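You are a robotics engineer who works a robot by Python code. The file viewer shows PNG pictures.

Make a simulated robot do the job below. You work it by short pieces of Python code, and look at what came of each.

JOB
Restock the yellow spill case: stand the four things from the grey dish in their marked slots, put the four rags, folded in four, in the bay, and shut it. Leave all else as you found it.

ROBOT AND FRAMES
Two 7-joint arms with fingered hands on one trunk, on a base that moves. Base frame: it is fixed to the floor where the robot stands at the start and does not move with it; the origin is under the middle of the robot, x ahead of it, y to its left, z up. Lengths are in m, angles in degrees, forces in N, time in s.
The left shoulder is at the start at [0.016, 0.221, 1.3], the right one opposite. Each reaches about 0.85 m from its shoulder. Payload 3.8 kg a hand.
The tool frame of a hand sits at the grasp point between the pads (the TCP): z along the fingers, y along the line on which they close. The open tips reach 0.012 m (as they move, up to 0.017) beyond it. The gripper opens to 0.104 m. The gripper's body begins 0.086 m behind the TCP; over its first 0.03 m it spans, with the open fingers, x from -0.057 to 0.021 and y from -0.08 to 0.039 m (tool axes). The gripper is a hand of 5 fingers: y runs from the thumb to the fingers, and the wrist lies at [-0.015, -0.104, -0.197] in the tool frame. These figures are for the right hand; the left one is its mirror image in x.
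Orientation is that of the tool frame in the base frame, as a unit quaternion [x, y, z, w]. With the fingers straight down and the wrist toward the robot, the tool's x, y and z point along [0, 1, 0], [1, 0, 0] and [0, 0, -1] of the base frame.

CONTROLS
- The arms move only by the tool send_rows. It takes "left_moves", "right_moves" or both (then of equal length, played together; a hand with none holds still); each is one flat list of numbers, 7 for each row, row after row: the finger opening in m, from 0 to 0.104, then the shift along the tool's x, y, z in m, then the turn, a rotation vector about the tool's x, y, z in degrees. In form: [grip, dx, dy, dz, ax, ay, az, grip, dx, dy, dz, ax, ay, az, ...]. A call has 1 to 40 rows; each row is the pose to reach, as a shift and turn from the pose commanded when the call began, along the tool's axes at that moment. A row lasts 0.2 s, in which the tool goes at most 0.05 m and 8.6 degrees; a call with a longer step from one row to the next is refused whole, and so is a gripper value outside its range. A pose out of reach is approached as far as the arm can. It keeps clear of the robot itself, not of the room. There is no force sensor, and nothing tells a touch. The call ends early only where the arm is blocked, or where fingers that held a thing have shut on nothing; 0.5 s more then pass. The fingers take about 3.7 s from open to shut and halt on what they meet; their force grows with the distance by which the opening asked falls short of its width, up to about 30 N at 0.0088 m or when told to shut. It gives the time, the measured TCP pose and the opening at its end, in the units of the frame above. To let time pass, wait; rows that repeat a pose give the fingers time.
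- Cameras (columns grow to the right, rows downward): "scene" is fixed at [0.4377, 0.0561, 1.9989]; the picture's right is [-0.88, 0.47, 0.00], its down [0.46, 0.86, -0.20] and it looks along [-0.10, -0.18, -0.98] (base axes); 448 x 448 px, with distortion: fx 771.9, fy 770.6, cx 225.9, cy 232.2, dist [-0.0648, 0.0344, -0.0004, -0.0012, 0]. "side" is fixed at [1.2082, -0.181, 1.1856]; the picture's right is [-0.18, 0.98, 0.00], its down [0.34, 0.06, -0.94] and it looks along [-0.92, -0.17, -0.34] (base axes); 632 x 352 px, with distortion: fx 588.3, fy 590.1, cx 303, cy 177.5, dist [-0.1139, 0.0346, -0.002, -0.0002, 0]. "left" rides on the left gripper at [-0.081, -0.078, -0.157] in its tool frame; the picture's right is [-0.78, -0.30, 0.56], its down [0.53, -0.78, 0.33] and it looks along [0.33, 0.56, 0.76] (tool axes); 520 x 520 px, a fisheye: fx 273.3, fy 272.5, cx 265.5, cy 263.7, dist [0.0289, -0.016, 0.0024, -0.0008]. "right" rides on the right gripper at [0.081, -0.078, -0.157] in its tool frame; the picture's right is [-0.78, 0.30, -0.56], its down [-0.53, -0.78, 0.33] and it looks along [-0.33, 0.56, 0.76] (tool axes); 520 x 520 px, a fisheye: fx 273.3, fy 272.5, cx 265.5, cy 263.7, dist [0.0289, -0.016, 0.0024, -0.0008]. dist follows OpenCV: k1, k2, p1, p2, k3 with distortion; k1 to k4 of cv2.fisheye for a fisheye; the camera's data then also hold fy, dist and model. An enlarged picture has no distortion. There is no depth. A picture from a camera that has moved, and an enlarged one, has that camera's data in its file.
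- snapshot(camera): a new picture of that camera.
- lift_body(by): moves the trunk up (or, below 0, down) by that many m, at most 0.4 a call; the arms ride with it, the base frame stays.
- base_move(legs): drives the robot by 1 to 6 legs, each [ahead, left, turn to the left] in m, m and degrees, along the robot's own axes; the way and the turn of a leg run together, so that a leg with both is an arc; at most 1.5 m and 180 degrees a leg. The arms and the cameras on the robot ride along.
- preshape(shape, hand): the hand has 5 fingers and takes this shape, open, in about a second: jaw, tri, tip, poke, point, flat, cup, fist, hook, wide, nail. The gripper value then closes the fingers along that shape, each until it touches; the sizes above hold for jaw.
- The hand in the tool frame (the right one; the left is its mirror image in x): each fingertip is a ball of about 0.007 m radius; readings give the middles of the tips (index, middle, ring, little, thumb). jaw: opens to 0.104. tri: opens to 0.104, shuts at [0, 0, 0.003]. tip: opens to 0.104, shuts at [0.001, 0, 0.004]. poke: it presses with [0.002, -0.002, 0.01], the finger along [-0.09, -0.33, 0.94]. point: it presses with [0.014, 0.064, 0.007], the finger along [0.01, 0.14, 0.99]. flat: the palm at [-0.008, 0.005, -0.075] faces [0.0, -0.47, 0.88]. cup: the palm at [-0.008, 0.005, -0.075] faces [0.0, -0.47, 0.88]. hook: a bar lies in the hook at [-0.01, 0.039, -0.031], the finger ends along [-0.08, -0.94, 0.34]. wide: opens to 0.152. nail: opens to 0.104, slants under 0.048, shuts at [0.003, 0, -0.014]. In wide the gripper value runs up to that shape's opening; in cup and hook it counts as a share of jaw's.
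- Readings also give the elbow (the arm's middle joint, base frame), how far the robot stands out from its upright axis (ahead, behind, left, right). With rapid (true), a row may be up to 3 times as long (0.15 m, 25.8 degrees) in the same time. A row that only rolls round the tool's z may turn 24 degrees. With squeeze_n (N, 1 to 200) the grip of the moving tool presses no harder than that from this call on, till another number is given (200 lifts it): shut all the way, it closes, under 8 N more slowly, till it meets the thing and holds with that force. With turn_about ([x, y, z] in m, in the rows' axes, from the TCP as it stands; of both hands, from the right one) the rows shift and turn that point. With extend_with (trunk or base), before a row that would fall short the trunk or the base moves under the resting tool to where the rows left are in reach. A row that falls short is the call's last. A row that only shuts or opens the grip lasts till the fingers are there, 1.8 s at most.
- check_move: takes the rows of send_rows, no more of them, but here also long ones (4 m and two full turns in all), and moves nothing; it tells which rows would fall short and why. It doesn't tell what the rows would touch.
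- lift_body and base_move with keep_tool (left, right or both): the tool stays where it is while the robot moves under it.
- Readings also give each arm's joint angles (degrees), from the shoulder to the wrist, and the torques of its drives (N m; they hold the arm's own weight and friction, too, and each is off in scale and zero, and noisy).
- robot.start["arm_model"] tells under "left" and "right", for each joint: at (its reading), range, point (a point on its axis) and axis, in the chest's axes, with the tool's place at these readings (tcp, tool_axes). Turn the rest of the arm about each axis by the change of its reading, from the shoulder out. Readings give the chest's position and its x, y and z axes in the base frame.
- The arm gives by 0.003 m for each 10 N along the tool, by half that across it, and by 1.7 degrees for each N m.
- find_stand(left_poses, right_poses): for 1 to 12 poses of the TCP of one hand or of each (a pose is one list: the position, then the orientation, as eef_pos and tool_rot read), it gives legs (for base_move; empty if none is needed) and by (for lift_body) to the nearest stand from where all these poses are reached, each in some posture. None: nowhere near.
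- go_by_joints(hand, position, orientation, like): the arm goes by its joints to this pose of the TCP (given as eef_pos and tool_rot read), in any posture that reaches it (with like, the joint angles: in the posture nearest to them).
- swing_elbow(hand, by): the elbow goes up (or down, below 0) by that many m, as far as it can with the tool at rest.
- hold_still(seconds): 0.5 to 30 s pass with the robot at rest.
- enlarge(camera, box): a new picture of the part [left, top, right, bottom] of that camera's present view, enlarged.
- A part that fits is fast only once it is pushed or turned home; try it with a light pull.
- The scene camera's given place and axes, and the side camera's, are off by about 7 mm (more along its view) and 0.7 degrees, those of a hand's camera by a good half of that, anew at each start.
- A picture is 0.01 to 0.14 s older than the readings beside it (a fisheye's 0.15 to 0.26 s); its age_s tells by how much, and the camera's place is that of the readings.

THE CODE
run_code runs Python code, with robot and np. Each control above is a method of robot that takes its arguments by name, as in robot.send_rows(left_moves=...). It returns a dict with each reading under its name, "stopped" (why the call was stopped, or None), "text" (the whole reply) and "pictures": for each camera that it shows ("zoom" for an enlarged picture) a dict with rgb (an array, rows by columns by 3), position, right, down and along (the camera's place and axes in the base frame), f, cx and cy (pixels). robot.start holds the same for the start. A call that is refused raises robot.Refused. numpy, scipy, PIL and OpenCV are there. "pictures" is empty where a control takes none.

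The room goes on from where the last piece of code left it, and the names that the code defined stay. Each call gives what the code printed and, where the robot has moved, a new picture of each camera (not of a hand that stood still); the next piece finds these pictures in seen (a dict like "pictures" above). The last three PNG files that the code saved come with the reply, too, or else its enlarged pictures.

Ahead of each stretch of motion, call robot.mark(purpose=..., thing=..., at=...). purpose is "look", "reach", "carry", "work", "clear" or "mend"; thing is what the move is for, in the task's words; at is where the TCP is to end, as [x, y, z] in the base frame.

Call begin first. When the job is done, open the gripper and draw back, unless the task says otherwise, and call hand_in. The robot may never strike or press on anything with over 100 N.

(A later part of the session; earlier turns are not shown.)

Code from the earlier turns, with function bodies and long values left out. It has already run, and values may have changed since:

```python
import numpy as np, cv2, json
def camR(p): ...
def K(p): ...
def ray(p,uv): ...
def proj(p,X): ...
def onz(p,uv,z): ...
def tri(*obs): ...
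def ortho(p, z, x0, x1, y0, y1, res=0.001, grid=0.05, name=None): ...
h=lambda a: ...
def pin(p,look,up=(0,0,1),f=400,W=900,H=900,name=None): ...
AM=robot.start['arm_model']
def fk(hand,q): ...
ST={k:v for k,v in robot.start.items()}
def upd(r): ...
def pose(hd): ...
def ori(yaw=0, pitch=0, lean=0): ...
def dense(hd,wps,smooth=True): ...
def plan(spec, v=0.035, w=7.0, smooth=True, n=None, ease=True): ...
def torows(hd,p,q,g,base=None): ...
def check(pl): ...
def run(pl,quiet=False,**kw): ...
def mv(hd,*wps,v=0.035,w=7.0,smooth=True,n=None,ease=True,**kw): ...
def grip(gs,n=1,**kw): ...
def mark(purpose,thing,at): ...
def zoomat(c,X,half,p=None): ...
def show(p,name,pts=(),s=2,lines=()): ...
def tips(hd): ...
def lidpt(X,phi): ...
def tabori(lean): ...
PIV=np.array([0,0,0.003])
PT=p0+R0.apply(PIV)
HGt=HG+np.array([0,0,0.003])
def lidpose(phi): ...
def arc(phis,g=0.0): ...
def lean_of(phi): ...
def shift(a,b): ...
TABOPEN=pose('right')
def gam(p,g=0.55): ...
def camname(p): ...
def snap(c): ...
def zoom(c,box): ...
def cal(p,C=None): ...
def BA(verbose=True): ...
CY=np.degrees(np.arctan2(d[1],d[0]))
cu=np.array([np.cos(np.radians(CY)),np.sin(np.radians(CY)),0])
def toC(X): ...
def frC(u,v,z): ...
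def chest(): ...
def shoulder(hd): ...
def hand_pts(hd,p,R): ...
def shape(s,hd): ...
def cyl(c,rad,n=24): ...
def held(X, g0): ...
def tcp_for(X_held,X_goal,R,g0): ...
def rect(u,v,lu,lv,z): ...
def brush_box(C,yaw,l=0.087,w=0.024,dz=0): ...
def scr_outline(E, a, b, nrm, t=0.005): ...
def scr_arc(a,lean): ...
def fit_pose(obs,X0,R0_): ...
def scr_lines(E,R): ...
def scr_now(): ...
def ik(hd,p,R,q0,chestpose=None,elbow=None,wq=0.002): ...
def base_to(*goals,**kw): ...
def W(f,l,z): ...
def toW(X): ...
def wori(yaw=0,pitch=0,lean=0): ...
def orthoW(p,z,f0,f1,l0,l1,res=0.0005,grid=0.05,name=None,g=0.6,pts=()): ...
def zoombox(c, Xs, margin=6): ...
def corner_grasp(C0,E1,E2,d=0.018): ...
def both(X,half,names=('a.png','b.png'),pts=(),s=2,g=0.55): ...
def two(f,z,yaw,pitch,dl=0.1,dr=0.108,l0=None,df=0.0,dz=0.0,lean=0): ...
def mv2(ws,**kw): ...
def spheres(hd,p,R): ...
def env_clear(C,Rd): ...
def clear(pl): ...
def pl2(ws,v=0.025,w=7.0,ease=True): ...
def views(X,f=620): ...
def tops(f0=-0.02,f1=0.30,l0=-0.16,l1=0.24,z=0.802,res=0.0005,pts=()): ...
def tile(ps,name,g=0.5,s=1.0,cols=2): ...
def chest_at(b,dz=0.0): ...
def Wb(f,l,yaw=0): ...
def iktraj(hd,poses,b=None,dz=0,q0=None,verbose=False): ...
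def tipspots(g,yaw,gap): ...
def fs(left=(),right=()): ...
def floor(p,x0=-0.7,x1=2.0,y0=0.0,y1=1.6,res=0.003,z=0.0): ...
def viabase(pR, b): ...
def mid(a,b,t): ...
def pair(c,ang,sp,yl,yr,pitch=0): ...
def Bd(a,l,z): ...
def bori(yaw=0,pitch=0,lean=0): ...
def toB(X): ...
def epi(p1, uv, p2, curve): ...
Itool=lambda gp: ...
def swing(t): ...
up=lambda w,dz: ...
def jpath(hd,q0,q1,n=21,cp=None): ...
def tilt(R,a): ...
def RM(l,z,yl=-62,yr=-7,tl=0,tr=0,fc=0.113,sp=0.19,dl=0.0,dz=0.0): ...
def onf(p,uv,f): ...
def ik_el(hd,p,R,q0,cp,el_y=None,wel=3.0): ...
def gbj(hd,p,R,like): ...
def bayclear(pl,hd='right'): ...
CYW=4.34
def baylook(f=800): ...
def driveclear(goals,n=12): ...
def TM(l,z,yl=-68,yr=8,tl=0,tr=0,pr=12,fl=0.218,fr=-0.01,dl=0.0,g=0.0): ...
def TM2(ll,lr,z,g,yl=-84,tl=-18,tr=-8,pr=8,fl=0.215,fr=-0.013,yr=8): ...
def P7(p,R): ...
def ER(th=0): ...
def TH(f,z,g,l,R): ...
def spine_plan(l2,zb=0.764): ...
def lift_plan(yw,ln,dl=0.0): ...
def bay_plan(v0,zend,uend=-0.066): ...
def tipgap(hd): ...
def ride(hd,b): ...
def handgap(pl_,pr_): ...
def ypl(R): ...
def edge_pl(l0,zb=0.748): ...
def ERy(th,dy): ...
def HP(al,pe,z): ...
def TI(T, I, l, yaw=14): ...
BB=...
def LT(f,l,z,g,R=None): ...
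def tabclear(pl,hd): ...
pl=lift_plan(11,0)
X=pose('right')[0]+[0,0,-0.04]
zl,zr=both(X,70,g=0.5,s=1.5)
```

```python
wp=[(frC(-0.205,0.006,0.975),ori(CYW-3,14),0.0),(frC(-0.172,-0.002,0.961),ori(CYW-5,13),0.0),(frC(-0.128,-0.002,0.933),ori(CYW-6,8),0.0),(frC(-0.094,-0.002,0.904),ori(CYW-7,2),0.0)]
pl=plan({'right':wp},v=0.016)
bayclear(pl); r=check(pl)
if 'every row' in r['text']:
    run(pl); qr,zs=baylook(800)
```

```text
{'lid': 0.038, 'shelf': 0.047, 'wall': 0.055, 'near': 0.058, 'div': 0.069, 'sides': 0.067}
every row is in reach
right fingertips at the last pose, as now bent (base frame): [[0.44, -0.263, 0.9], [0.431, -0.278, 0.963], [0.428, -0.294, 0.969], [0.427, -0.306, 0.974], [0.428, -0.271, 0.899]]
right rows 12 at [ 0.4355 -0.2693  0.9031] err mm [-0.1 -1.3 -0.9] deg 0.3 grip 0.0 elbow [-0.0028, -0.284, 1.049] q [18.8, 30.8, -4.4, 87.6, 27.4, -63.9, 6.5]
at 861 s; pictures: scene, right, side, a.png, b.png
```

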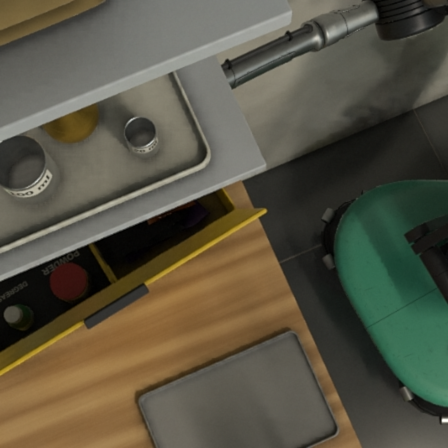

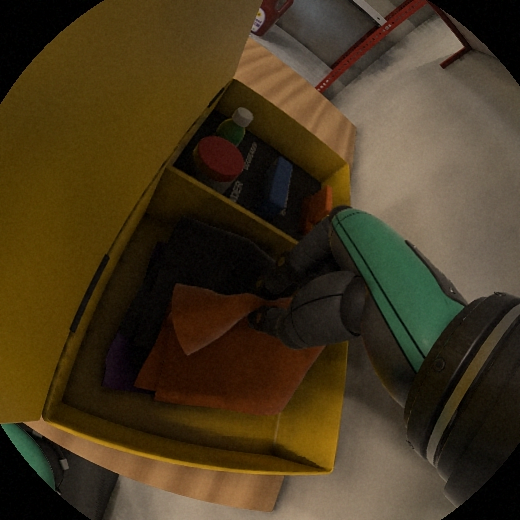

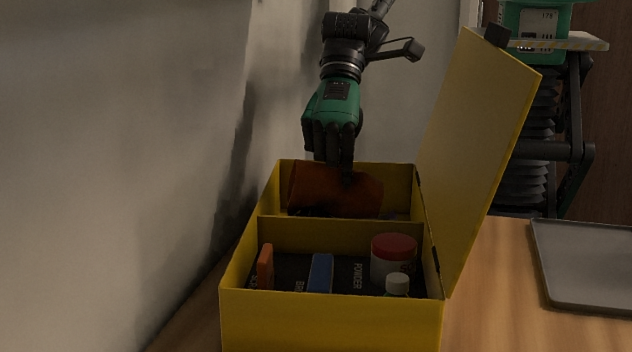

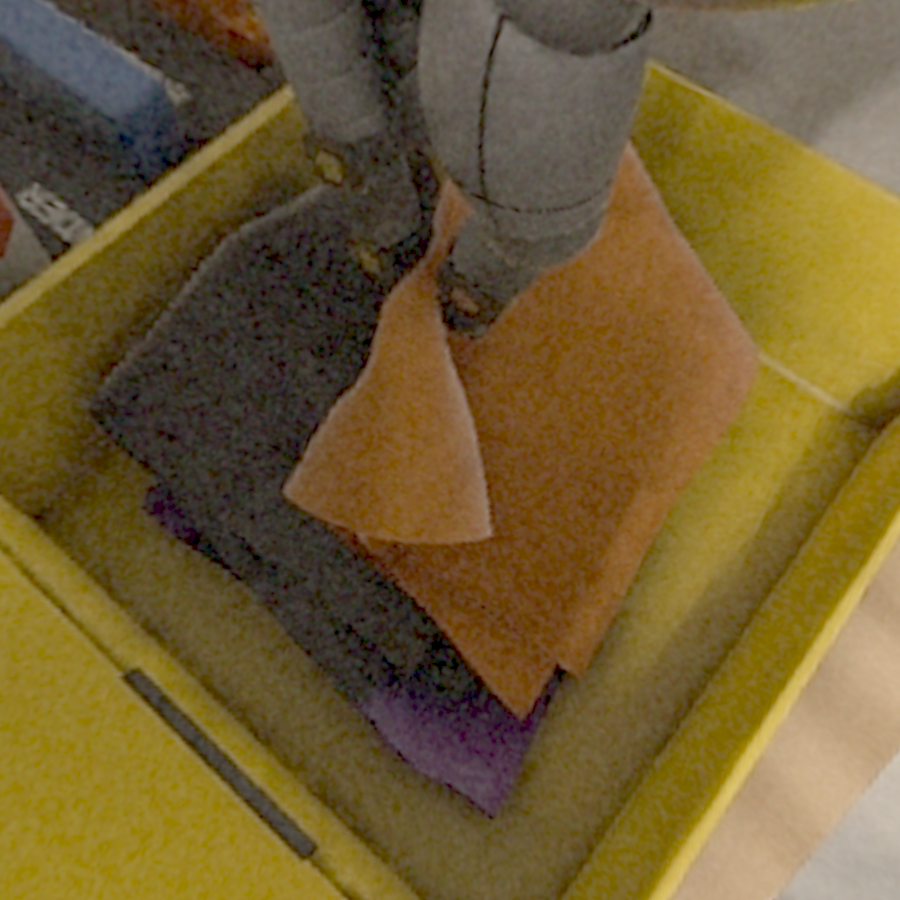

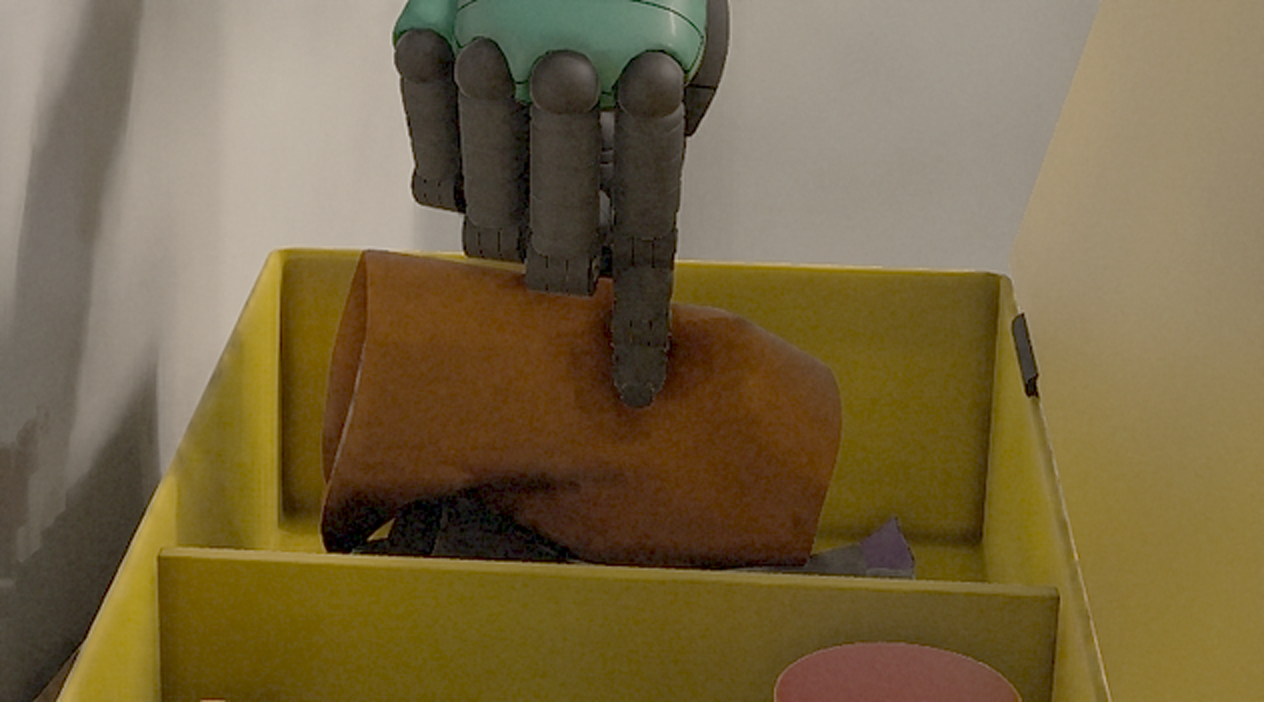

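```python
wp=[(frC(-0.072,0.006,0.877),ori(CYW-8,-6),0.0),(frC(-0.066,0.005,0.864),ori(CYW-13,-18),0.0)]
pl=plan({'right':wp},v=0.012,w=6)
bayclear(pl); r=check(pl)
if 'every row' in r['text']:
    run(pl); qr,zs=baylook(800)
```

```text
{'lid': 0.028, 'shelf': 0.1, 'wall': 0.075, 'near': 0.071, 'div': 0.011, 'sides': 0.047}
every row is in reach
right fingertips at the last pose, as now bent (base frame): [[0.466, -0.253, 0.859], [0.478, -0.27, 0.921], [0.476, -0.286, 0.928], [0.475, -0.298, 0.933], [0.454, -0.259, 0.863]]
right rows 7 at [ 0.4633 -0.2585  0.8643] err mm [0.3 0.4 0.3] deg 0.3 grip 0.0 elbow [0.0961, -0.241, 1.095] q [43.0, 22.6, -13.2, 53.3, 23.7, -74.2, 6.4]
at 863 s; pictures: scene, right, side, a.png, b.png
```

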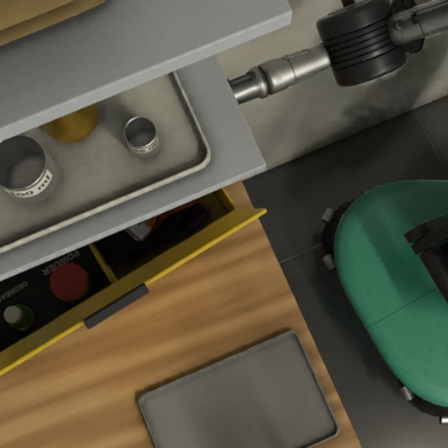

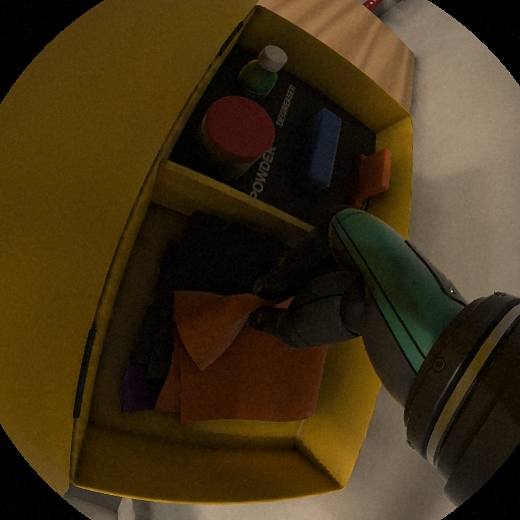

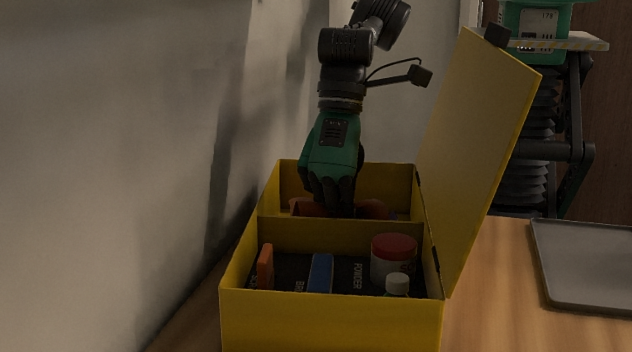

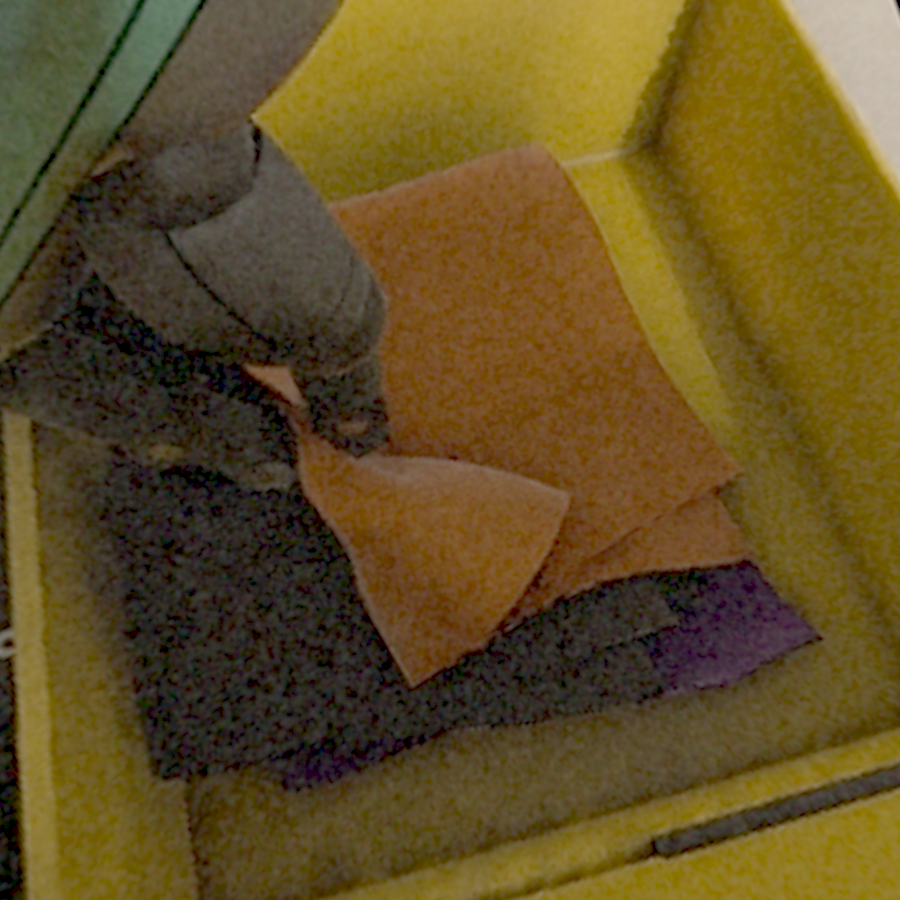

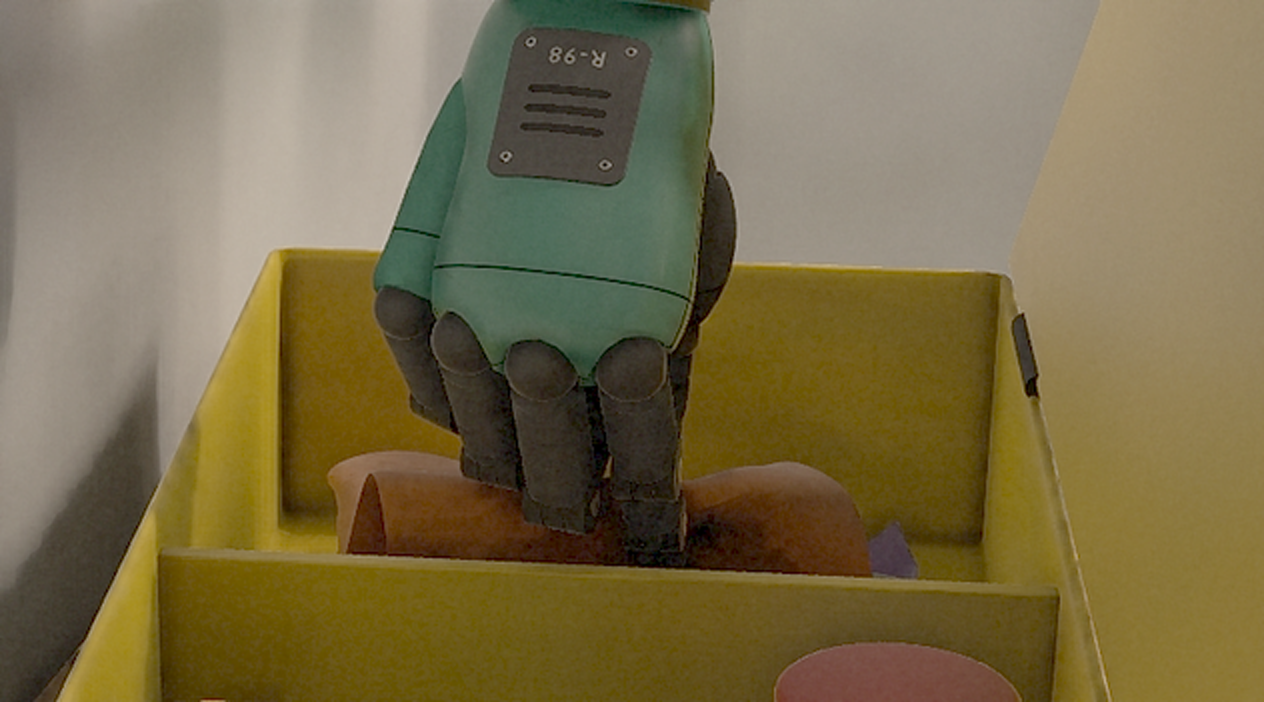

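```python
wp=[(frC(-0.063,0.005,0.865),ori(CYW-13,-18),0.012),(frC(-0.059,0.005,0.875),ori(CYW-12,-18),0.024),(frC(-0.052,0.004,0.898),ori(CYW-10,-14),0.026),(frC(-0.062,0.002,0.924),ori(CYW-8,-8),0.026)]
pl=plan({'right':wp},v=[0.006,0.008,0.012,0.016],w=6)
bayclear(pl); r=check(pl)
if 'every row' in r['text']:
    mark('clear','orange rag',wp[-1][0])
    run(pl); qr,zs=baylook(900)
```

```text
{'lid': 0.032, 'shelf': 0.061, 'wall': 0.086, 'near': 0.101, 'div': 0.008, 'sides': 0.047}
every row is in reach
right fingertips at the last pose, as now bent (base frame): [[0.471, -0.256, 0.92], [0.472, -0.271, 0.983], [0.47, -0.287, 0.99], [0.469, -0.299, 0.995], [0.458, -0.264, 0.921]]
right rows 8 at [ 0.4658 -0.2621  0.9243] err mm [-1.4 -0.5  0.3] deg 0.6 grip 0.0258 elbow [0.064, -0.265, 1.0792] q [35.2, 27.3, -9.7, 73.1, 25.9, -75.1, 5.7]
at 865 s; pictures: scene, right, side, a.png, b.png
```

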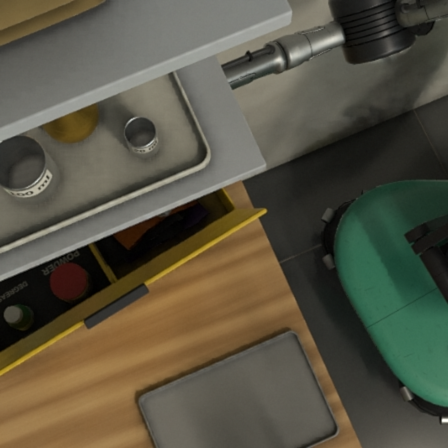

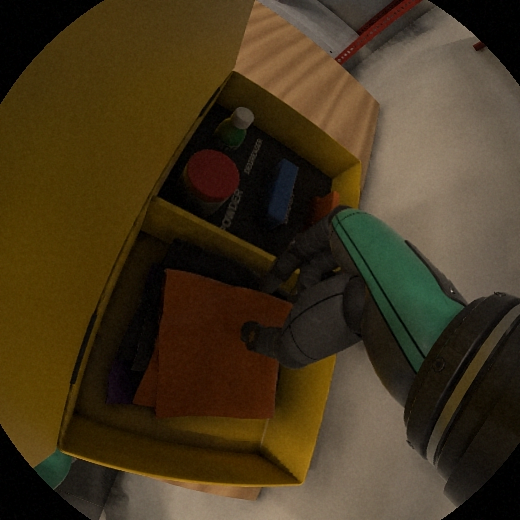

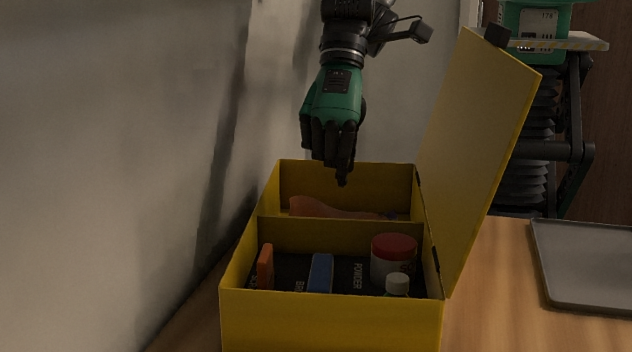

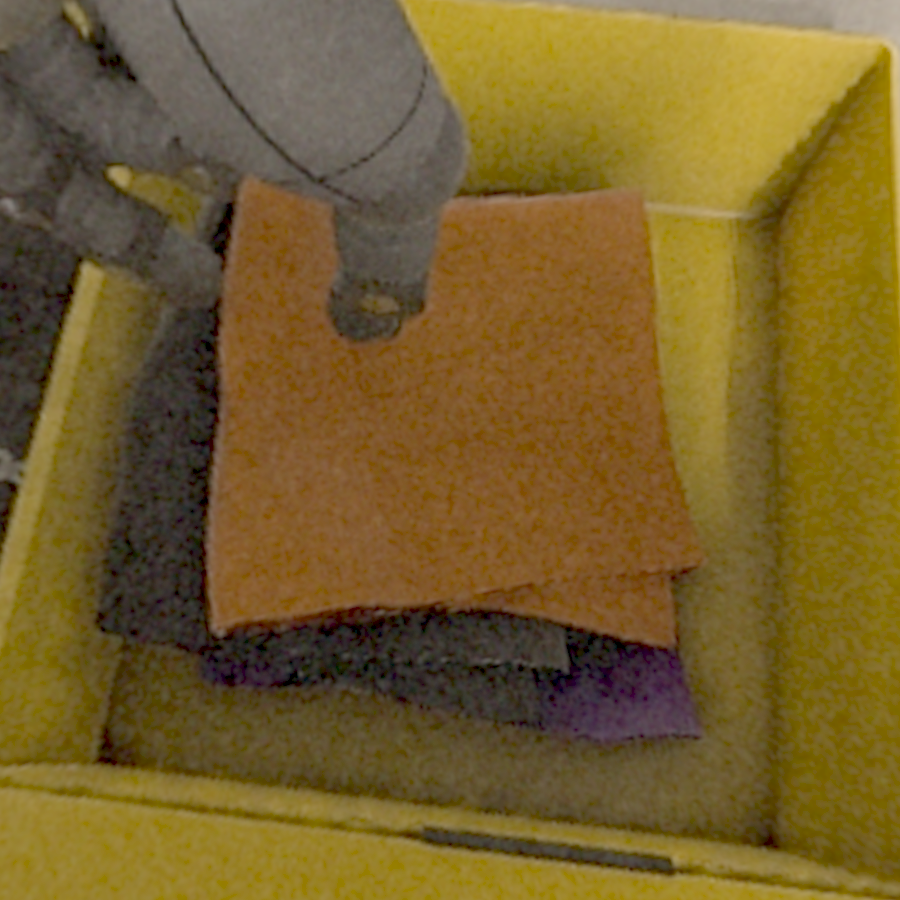

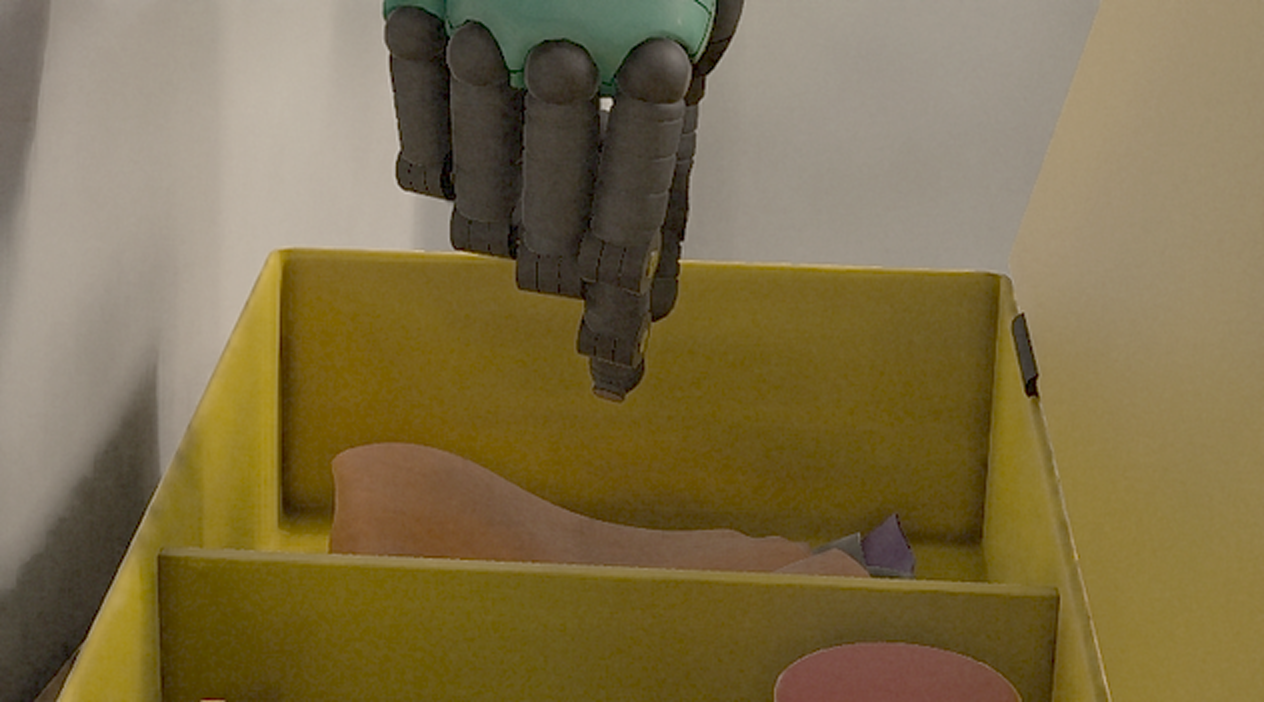

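```python
d=ray(zs,h((385,443))); o=zs['position']
for u in (-0.17,-0.15,-0.12):
    t=(u-toC(o)[0])/(toC(o+d)[0]-toC(o)[0]); print(toC(o+d*t))
z1=cal(zoomat('right',frC(0.1,0,0.85),75)); show(gam(z1,0.45),'a.png',s=2)
z2=cal(zoomat('side',frC(0.1,0,0.86),110)); show(gam(z2,0.5),'b.png',s=2)
for n in ('HGt','PT','PIV','TABOPEN'): print(n,globals()[n])
print(ST['chest position'],ST['robot x, y, heading'],ST['stands out'])
```

```text
[-0.17   -0.0713  0.843 ]
[-0.15   -0.069   0.8511]
[-0.12   -0.0656  0.8632]
HGt [ 0.5212 -0.1558  0.895 ]
PT [ 0.5363 -0.3881  0.8972]
PIV [0.    0.    0.003]
TABOPEN (array([ 0.5101, -0.0877,  1.1182]), Rotation.from_matrix(array([[-0.0124,  0.9963,  0.0845],
                            [ 0.0805,  0.0852, -0.9931],
                            [-0.9967, -0.0055, -0.0812]])))
[-0.1511, 0.0821, 1.2819] [-0.1294, 0.0798, 1.0] [0.64, 0.38, 0.53, 0.42]
at 865 s; pictures: a.png, b.png
```

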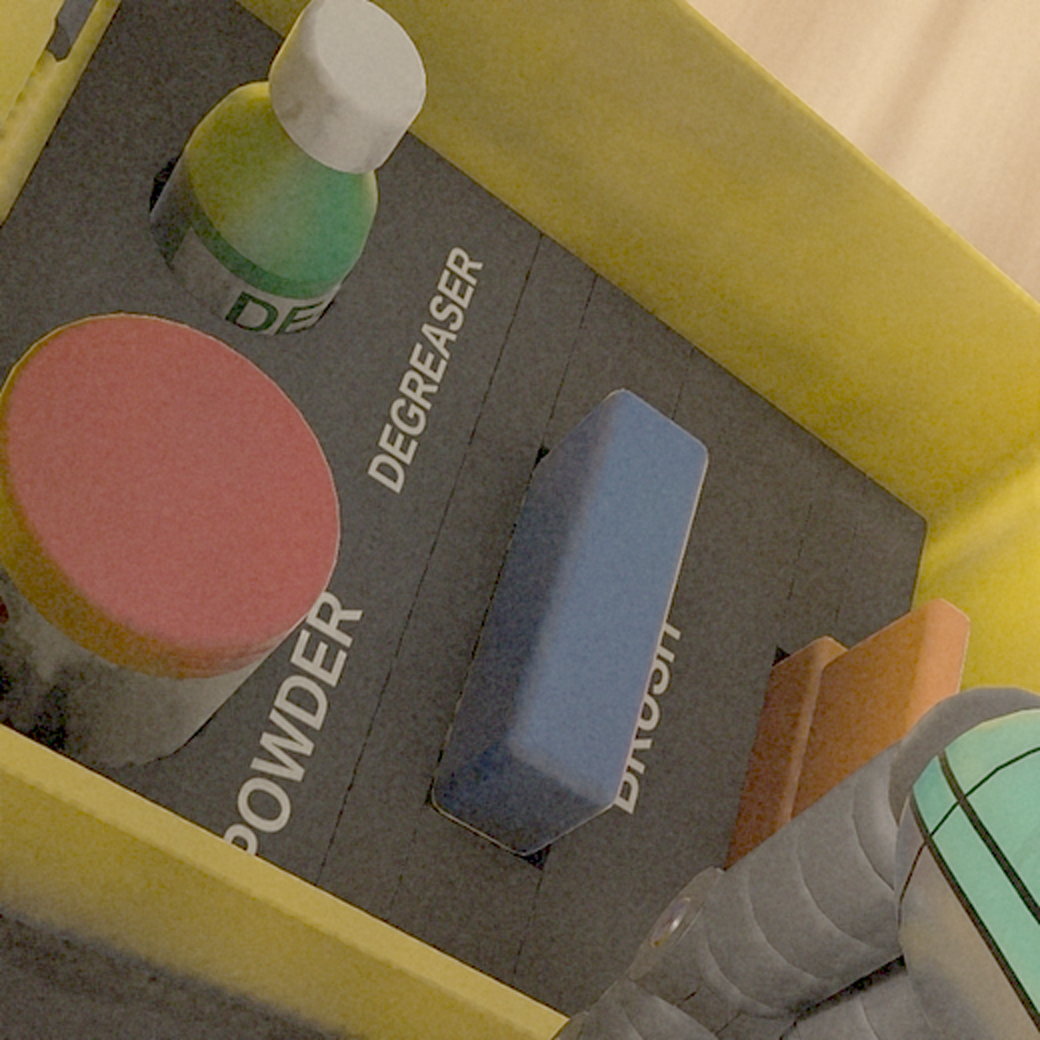

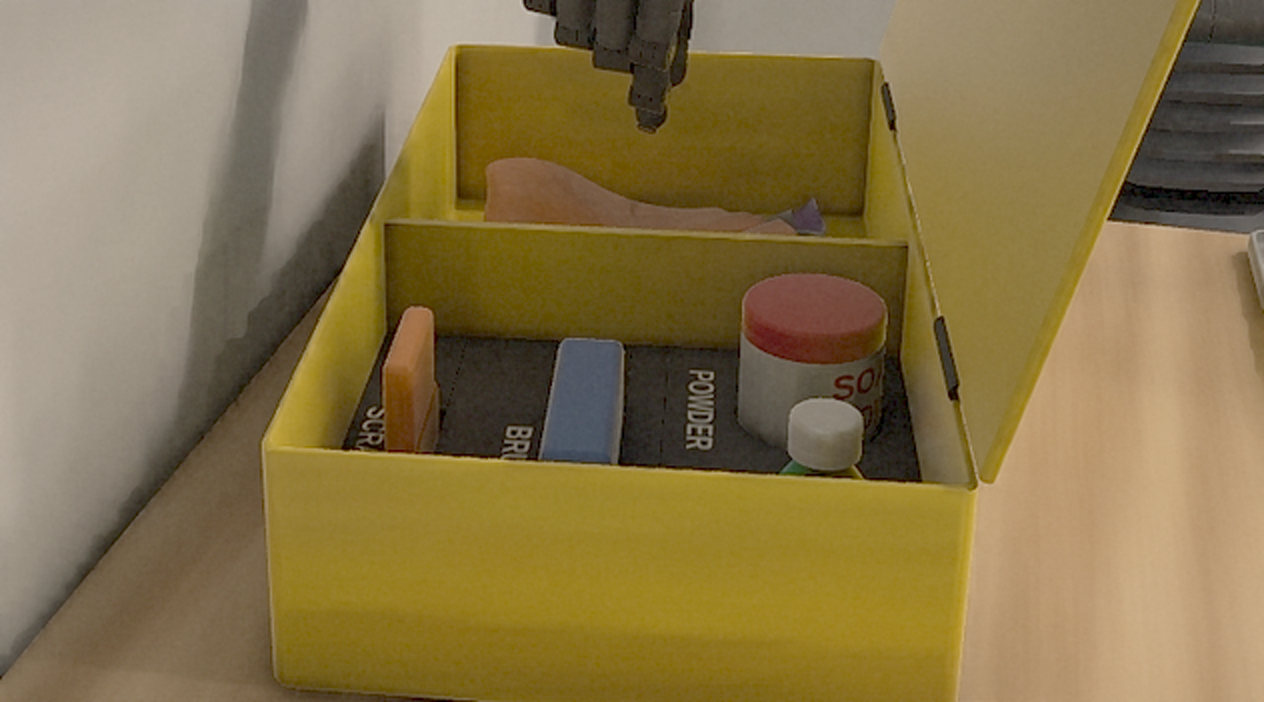

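```python
Xt=np.array([0.51,-0.085,1.118])
corn=[np.array([0.5488,-0.0751,1.124]),np.array([0.4692,-0.0814,1.125])]
zs=cal(zoomat('side',Xt,35)); show(gam(zs,0.5),'a.png',s=1.5,pts=corn+[TABOPEN[0]])
zc=cal(zoomat('scene',Xt,50)); show(gam(zc,0.7),'b.png',s=2,pts=corn+[TABOPEN[0]])
print(CY,CYW,cu, frC(0,0.111,0.895),toC(HGt),toC(PT),toC(TABOPEN[0]),toC(np.array(corn)))
print(ST['right_joint angles'],ST['right_elbow'],ST['left_elbow'])
```

```text
4.343628876258774 4.34 [0.9971 0.0757 0.    ] [ 0.5207 -0.1482  0.895 ] [-0.0001  0.1034  0.895 ] [-0.0027 -0.1294  0.8972] [-0.006   0.1721  1.1182] [[ 0.0335  0.1818  1.124 ]
 [-0.0463  0.1815  1.125 ]]
[35.2, 27.3, -9.7, 73.1, 25.9, -75.1, 5.7] [0.064, -0.265, 1.0792] [0.039, 0.544, 1.2131]
at 865 s; pictures: a.png, b.png
```

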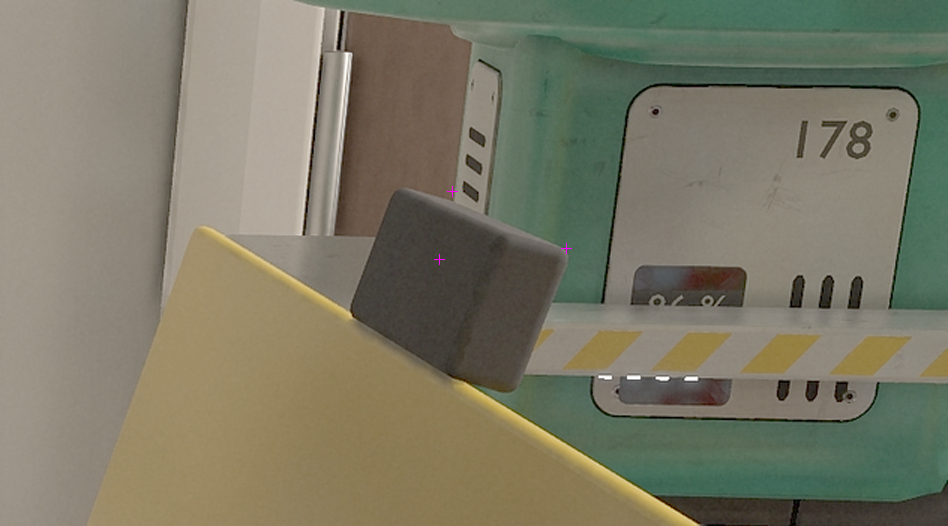

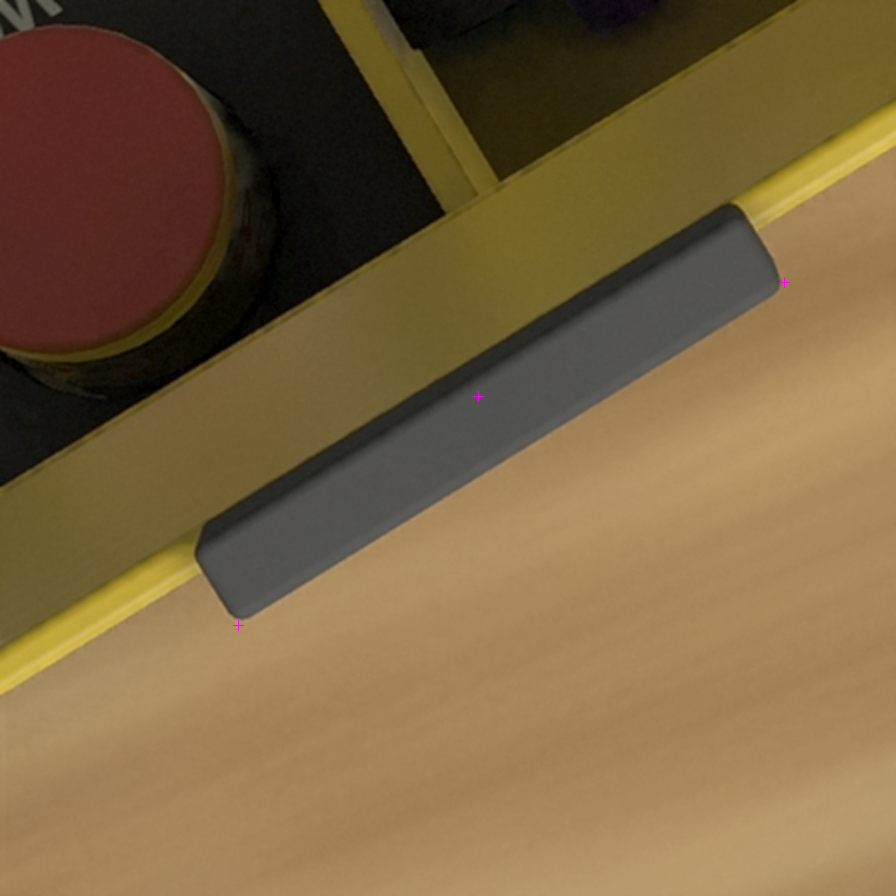

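```python
def onu(p,uv,u):
    d=ray(p,uv); o=p['position']; t=(u-toC(o)[0])/(toC(o+d)[0]-toC(o)[0]); return o+d*t
E=np.array([toC(onu(zs,(a/1.5,b/1.5),0.0335)) for a,b in ((497,230),(570,251),(518,394),(451,378))]); print(E,E.mean(0))
z2=cal(zoomat('side',frC(0.1,0.11,0.89),40)); show(gam(z2,0.5),'a.png',s=2,pts=[frC(0.1995,0.111,0.895),frC(0.1995,0.109,0.892),frC(0.1,0.111,0.895),frC(0,0.111,0.895)])
HG0,PT0=HGt.copy(),PT.copy()
v_,z_=E.mean(0)[1]-0.111,E.mean(0)[2]-0.895; print('r',np.hypot(v_,z_),'angle',np.degrees(np.arctan2(z_,-v_)))
print('old r',np.linalg.norm(toC(PT)[1:]-toC(HGt)[1:]))
```

```text
[[0.0335 0.1718 1.1265]
 [0.0335 0.1825 1.1236]
 [0.0335 0.1775 1.1029]
 [0.0335 0.1676 1.1051]] [0.0335 0.1749 1.1145]
r 0.22862206395052947 angle 106.21734979290717
old r 0.23281039495692626
at 865 s; pictures: a.png
```

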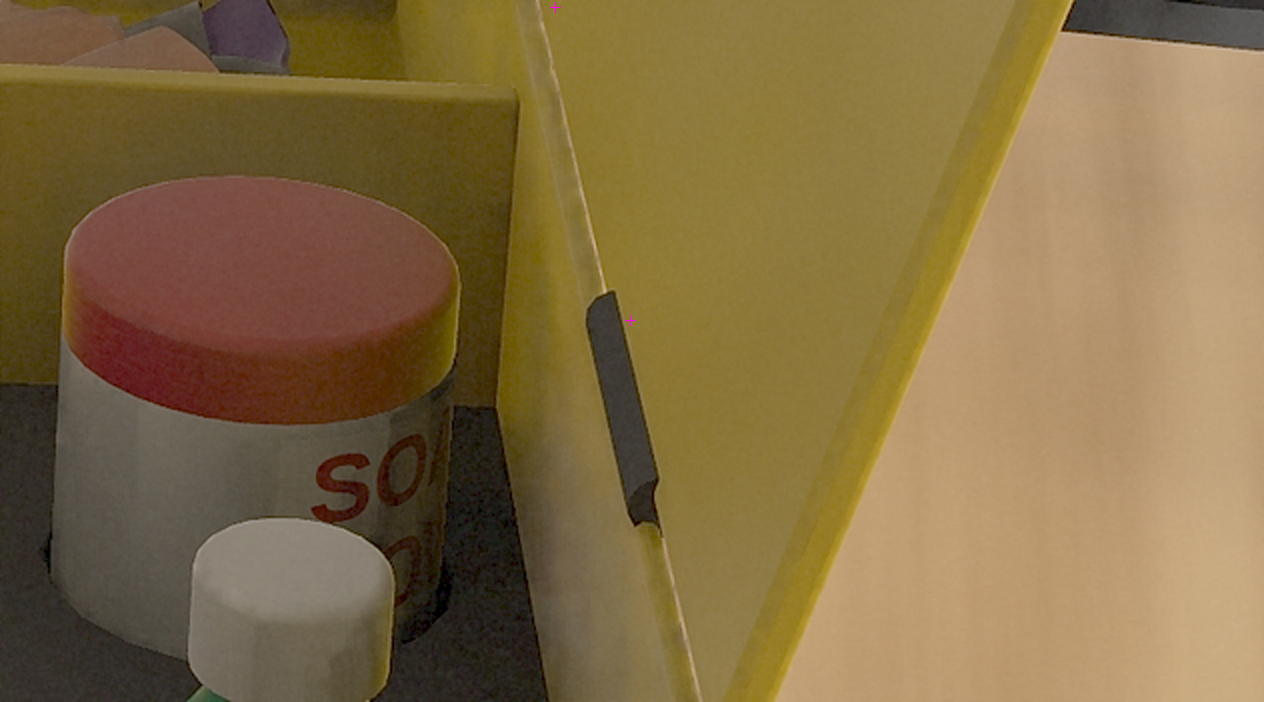

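```python
HGt=frC(-0.006,0.1094,0.894); PT=frC(-0.006,0.1094-0.2305,0.894+0.0025)
for ph in (106,105.5,0): print(ph,toC(lidpose(ph)[0]+lidpose(ph)[1].apply(PIV)))
print(AM['right']['range'])
phis=[106,95,85,75,65,50,35,20,10,0]
for b in ((0,0.20,0),(0.02,0.26,0),(0.03,0.29,0),(-0.05,0.22,15),(-0.03,0.25,12)):
    out,e,m=iktraj('right',[lidpose(p) for p in phis],b=b,q0=[40,20,-40,80,-40,-20,0])
    print(b,'err',e,'margin',m)
    for k in (0,4,9): print('   ',out[k][0].round(0),'elbow',out[k][1][3].round(2),'wrist',out[k][1][5].round(2))
```

```text
106 [-0.006   0.1753  1.1149]
105.5 [-0.006   0.1734  1.1154]
0 [-0.006  -0.1211  0.8965]
[[-66.0, 170.0], [-23.0, 147.0], [-147.0, 147.0], [2.0, 144.0], [-164.0, 164.0], [-115.0, 115.0], [-172.0, 172.0]]
(0, 0.2, 0) err 0.0 margin [ 79.  34. 118.  32. 101.  29. 143.]
    [ 21.  11. -29. 108. -63. -86. -26.] elbow [ 0.14 -0.06  1.02] wrist [0.39 0.11 1.14]
    [ 15.  24.  -8. 109. -43. -72. -26.] elbow [ 0.11 -0.13  1.03] wrist [ 0.4  -0.06  1.15]
    [ 16.  28.  12.  77.   4. -49. -29.] elbow [ 0.11 -0.16  1.04] wrist [ 0.42 -0.27  1.06]
(0.02, 0.26, 0) err 0.0 margin [ 74.  41. 125.  27. 106.  33. 137.]
    [ 14.  18. -22. 115. -58. -82. -27.] elbow [ 0.13 -0.04  1.01] wrist [0.39 0.11 1.14]
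    [  9.  30.  -0. 111. -36. -66. -26.] elbow [ 0.1  -0.1   1.03] wrist [ 0.4  -0.06  1.15]
    [ 15.  35.  14.  71.  13. -44. -35.] elbow [ 0.12 -0.13  1.06] wrist [ 0.42 -0.27  1.06]
(0.03, 0.29, 0) err 0.0 margin [ 72.  44. 130.  25. 109.  35. 134.]
    [ 11.  21. -18. 118. -55. -80. -27.] elbow [ 0.12 -0.03  1.01] wrist [0.39 0.11 1.14]
    [  6.  32.   4. 111. -33. -64. -26.] elbow [ 0.1  -0.09  1.04] wrist [ 0.4  -0.06  1.15]
    [ 16.  38.  15.  66.  19. -42. -38.] elbow [ 0.13 -0.12  1.07] wrist [ 0.42 -0.27  1.06]
(-0.05, 0.22, 15) err 0.0 margin [ 69.  42. 116.  31. 104.  30. 139.]
    [ 14.  19. -11. 111. -60. -84. -26.] elbow [ 0.13 -0.05  1.02] wrist [0.39 0.11 1.14]
    [  5.  29.  12. 110. -40. -69. -26.] elbow [ 0.1  -0.12  1.03] wrist [ 0.4  -0.06  1.15]
    [  7.  34.  32.  73.   8. -46. -33.] elbow [ 0.12 -0.14  1.05] wrist [ 0.42 -0.27  1.06]
(-0.03, 0.25, 12) err 0.0 margin [ 68.  43. 117.  28. 106.  33. 136.]
    [ 11.  20. -10. 114. -58. -82. -27.] elbow [ 0.12 -0.04  1.01] wrist [0.39 0.11 1.14]
    [  3.  30.  14. 110. -37. -66. -27.] elbow [ 0.1  -0.1   1.03] wrist [ 0.4  -0.06  1.15]
    [  8.  36.  29.  70.  12. -44. -36.] elbow [ 0.12 -0.13  1.06] wrist [ 0.42 -0.27  1.06]
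at 865 s; pictures: none, as the robot has not moved
```

```python
wp=[(frC(-0.11,0.002,0.958),ori(CYW-4,6),0.03),(frC(-0.21,0.015,0.992),ori(CYW,14,3),0.04),(np.array([0.258,-0.20,1.005]),ori(CYW,16,14),0.05)]
pl=plan({'right':wp},v=[0.025,0.035,0.035],w=7)
bayclear(pl); r=check(pl)
out,e,m=iktraj('right',[(p,R) for p,R,g in wp],verbose=False)
for o in out: print(o[0].round(0),o[1][3].round(3))
```

```text
{'lid': 0.047, 'shelf': 0.03, 'wall': 0.065, 'near': 0.072, 'div': 0.059, 'sides': 0.085}
right hand would fall short: row 9 (row 9: joint 4 at its end (1 is at the shoulder); short by 0.007 m and 1.0 degrees; the last pose is in reach with the trunk moved by 0.05 m; with extend_with the robot looks for a place from which the rows are in reach)
right fingertips at the last pose, as now bent (base frame): [[0.278, -0.199, 1.007], [0.243, -0.2, 1.051], [0.238, -0.214, 1.062], [0.236, -0.225, 1.07], [0.241, -0.204, 0.997]]
[ 15.  31.   2.  99.  30. -69.   4.] [-0.019 -0.29   1.045]
[-11.  28.  18. 126.  33. -67.  -1.] [-0.132 -0.285  1.028]
[-21.  24.  10. 144.  10. -69.   4.] [-0.183 -0.263  1.026]
at 865 s; pictures: scene, side
```

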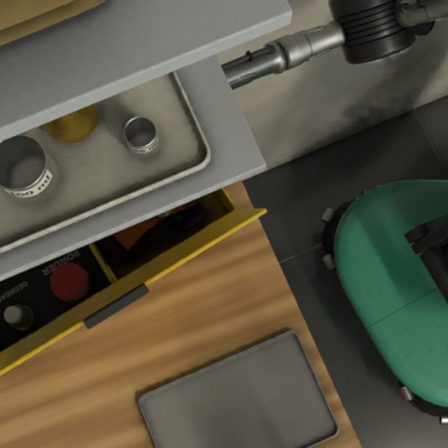

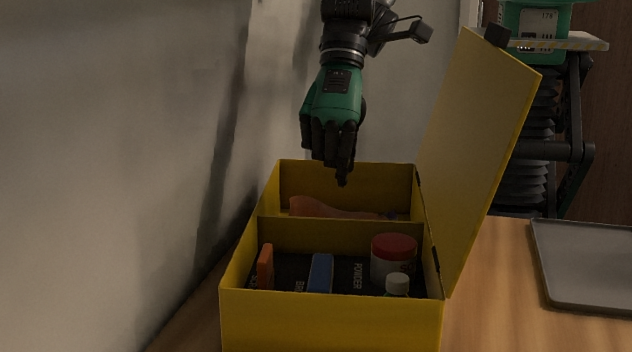

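```python
wp=[(frC(-0.11,0.002,0.953),ori(CYW-4,4),0.026),(frC(-0.20,0.015,0.965),ori(CYW,10,3),0.028),(np.array([0.26,-0.21,0.955]),ori(CYW,10,12),0.03)]
pl=plan({'right':wp},v=[0.025,0.035,0.035],w=7)
bayclear(pl); r=check(pl)
if 'every row' in r['text']:
    mark('reach','lid of the spill case',lidpose(105.8)[0])
    run(pl)
    G2=[(-0.125,0.23,0),(0.01,0.275,0)]
    driveclear(G2,n=24); print(ride('right',G2[1])[0])
```

```text
{'lid': 0.047, 'shelf': 0.051, 'wall': 0.067, 'near': 0.058, 'div': 0.058, 'sides': 0.062}
every row is in reach
right fingertips at the last pose, as now bent (base frame): [[0.28, -0.209, 0.955], [0.25, -0.211, 1.002], [0.245, -0.225, 1.013], [0.244, -0.236, 1.021], [0.242, -0.213, 0.949]]
right rows 9 at [ 0.2608 -0.2107  0.9552] err mm [ 0.8 -0.7  0.2] deg 0.3 grip 0.031 elbow [-0.1811, -0.291, 1.0411] q [-22.7, 30.4, 7.4, 137.7, 12.2, -66.5, 10.3]
{'llid': 0.35, 'lshelf': 0.419, 'lwall': 0.666, 'lcase': 0.424, 'rlid': 0.013, 'rshelf': 0.064, 'rwall': 0.138, 'rcase': 0.076, 'leg': 0.335, 'corner': 0.301}
[ 0.3951 -0.0223  0.9552]
at 867 s; pictures: scene, right, side
```

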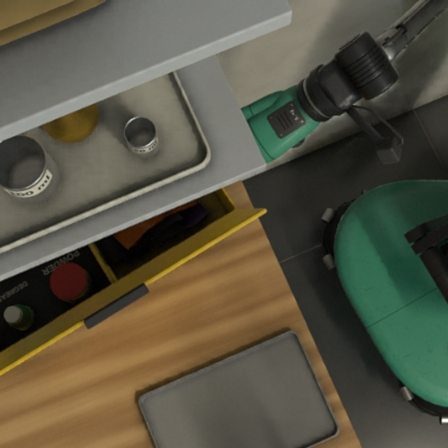

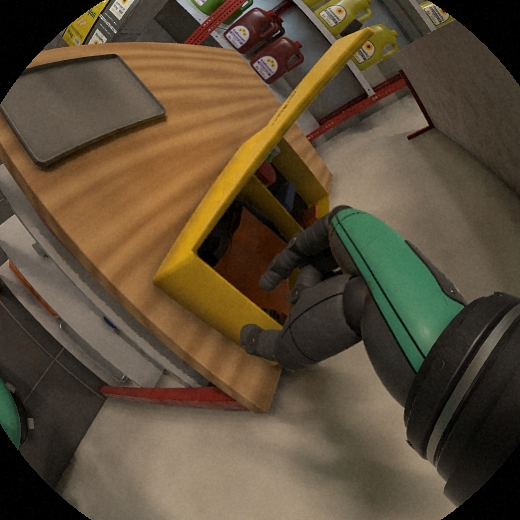

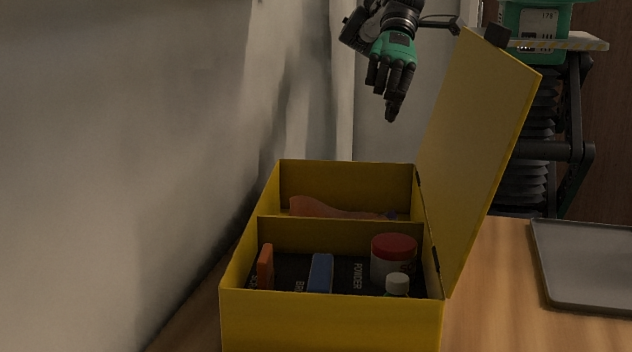

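```python
for G2 in ([(-0.135,0.26,0),(0.01,0.30,0)],[(-0.14,0.27,0),(0.015,0.31,0)],[(-0.135,0.24,3),(-0.02,0.26,10)],[(-0.14,0.22,4),(-0.04,0.24,14)]):
    print(G2); driveclear(G2,n=30); print(ride('right',G2[0])[0],ride('right',G2[1])[0],ride('left',G2[1])[0])
```

```text
[(-0.135, 0.26, 0), (0.01, 0.3, 0)]
{'llid': 0.35, 'lshelf': 0.419, 'lwall': 0.666, 'lcase': 0.424, 'rlid': 0.017, 'rshelf': 0.064, 'rwall': 0.138, 'rcase': 0.078, 'leg': 0.344, 'corner': 0.304}
[ 0.2501 -0.0373  0.9552] [0.3951 0.0027 0.9552] [0.5227 0.5087 0.9596]
[(-0.14, 0.27, 0), (0.015, 0.31, 0)]
{'llid': 0.35, 'lshelf': 0.419, 'lwall': 0.666, 'lcase': 0.424, 'rlid': 0.019, 'rshelf': 0.064, 'rwall': 0.138, 'rcase': 0.078, 'leg': 0.343, 'corner': 0.301}
[ 0.2451 -0.0273  0.9552] [0.4001 0.0127 0.9552] [0.5277 0.5187 0.9596]
[(-0.135, 0.24, 3), (-0.02, 0.26, 10)]
{'llid': 0.35, 'lshelf': 0.419, 'lwall': 0.666, 'lcase': 0.424, 'rlid': 0.008, 'rshelf': 0.064, 'rwall': 0.138, 'rcase': 0.074, 'leg': 0.36, 'corner': 0.329}
[ 0.2651 -0.0367  0.9552] [0.4108 0.0341 0.9552] [0.4487 0.5545 0.9596]
[(-0.14, 0.22, 4), (-0.04, 0.24, 14)]
{'llid': 0.35, 'lshelf': 0.419, 'lwall': 0.666, 'lcase': 0.424, 'rlid': 0.007, 'rshelf': 0.064, 'rwall': 0.138, 'rcase': 0.074, 'leg': 0.376, 'corner': 0.349}
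[ 0.2649 -0.0497  0.9552] [0.4055 0.0447 0.9552] [0.407  0.5665 0.9596]
at 867 s; pictures: none, as the robot has not moved
```

```python
for G2 in ([(-0.152,0.26,0),(0.01,0.295,0)],[(-0.15,0.28,-4),(0.01,0.29,2)],[(-0.152,0.17,-1),(-0.14,0.27,0),(0.01,0.29,1)],[(-0.152,0.29,-6),(0.0,0.28,3)]):
    print(G2); driveclear(G2,n=30); print(ride('right',G2[0])[0],ride('right',G2[-1])[0],ride('left',G2[-1])[0])
print(ST['stands out'])
```

```text
[(-0.152, 0.26, 0), (0.01, 0.295, 0)]
{'llid': 0.35, 'lshelf': 0.419, 'lwall': 0.666, 'lcase': 0.424, 'rlid': 0.023, 'rshelf': 0.064, 'rwall': 0.138, 'rcase': 0.078, 'leg': 0.342, 'corner': 0.303}
[ 0.2331 -0.0373  0.9552] [ 0.3951 -0.0023  0.9552] [0.5227 0.5037 0.9596]
[(-0.15, 0.28, -4), (0.01, 0.29, 2)]
{'llid': 0.35, 'lshelf': 0.419, 'lwall': 0.666, 'lcase': 0.424, 'rlid': 0.03, 'rshelf': 0.064, 'rwall': 0.138, 'rcase': 0.078, 'leg': 0.34, 'corner': 0.302}
[ 0.2134 -0.0434  0.9552] [0.4052 0.0064 0.9552] [0.5151 0.5165 0.9596]
[(-0.152, 0.17, -1), (-0.14, 0.27, 0), (0.01, 0.29, 1)]
{'llid': 0.35, 'lshelf': 0.419, 'lwall': 0.666, 'lcase': 0.424, 'rlid': 0.035, 'rshelf': 0.064, 'rwall': 0.138, 'rcase': 0.078, 'leg': 0.34, 'corner': 0.302}
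[ 0.2278 -0.1339  0.9552] [ 0.4002 -0.0005  0.9552] [0.519  0.5076 0.9596]
[(-0.152, 0.29, -6), (0.0, 0.28, 3)]
{'llid': 0.35, 'lshelf': 0.419, 'lwall': 0.666, 'lcase': 0.424, 'rlid': 0.034, 'rshelf': 0.064, 'rwall': 0.138, 'rcase': 0.078, 'leg': 0.346, 'corner': 0.311}
[ 0.1999 -0.0459  0.9552] [0.4001 0.0033 0.9552] [0.5011 0.5152 0.9596]
[0.58, 0.38, 0.53, 0.44]
at 867 s; pictures: none, as the robot has not moved
```

```python
for uv in ((498,315),(580,418),(350,390),(140,497)):
    print(uv,onz(zl,(uv[0]/1.5,uv[1]/1.5),0.0).round(2))
G2=[(-0.148,0.285,-5),(0.005,0.285,2)]
driveclear(G2,n=30)
```

```text
(498, 315) [-0.46  1.1   0.  ]
(580, 418) [0.04 1.06 0.  ]
(350, 390) [-0.5   0.82  0.  ]
(140, 497) [-0.58  0.24  0.  ]
{'llid': 0.35, 'lshelf': 0.419, 'lwall': 0.666, 'lcase': 0.424, 'rlid': 0.031, 'rshelf': 0.064, 'rwall': 0.138, 'rcase': 0.078, 'leg': 0.343, 'corner': 0.307}
at 867 s; pictures: none, as the robot has not moved
```

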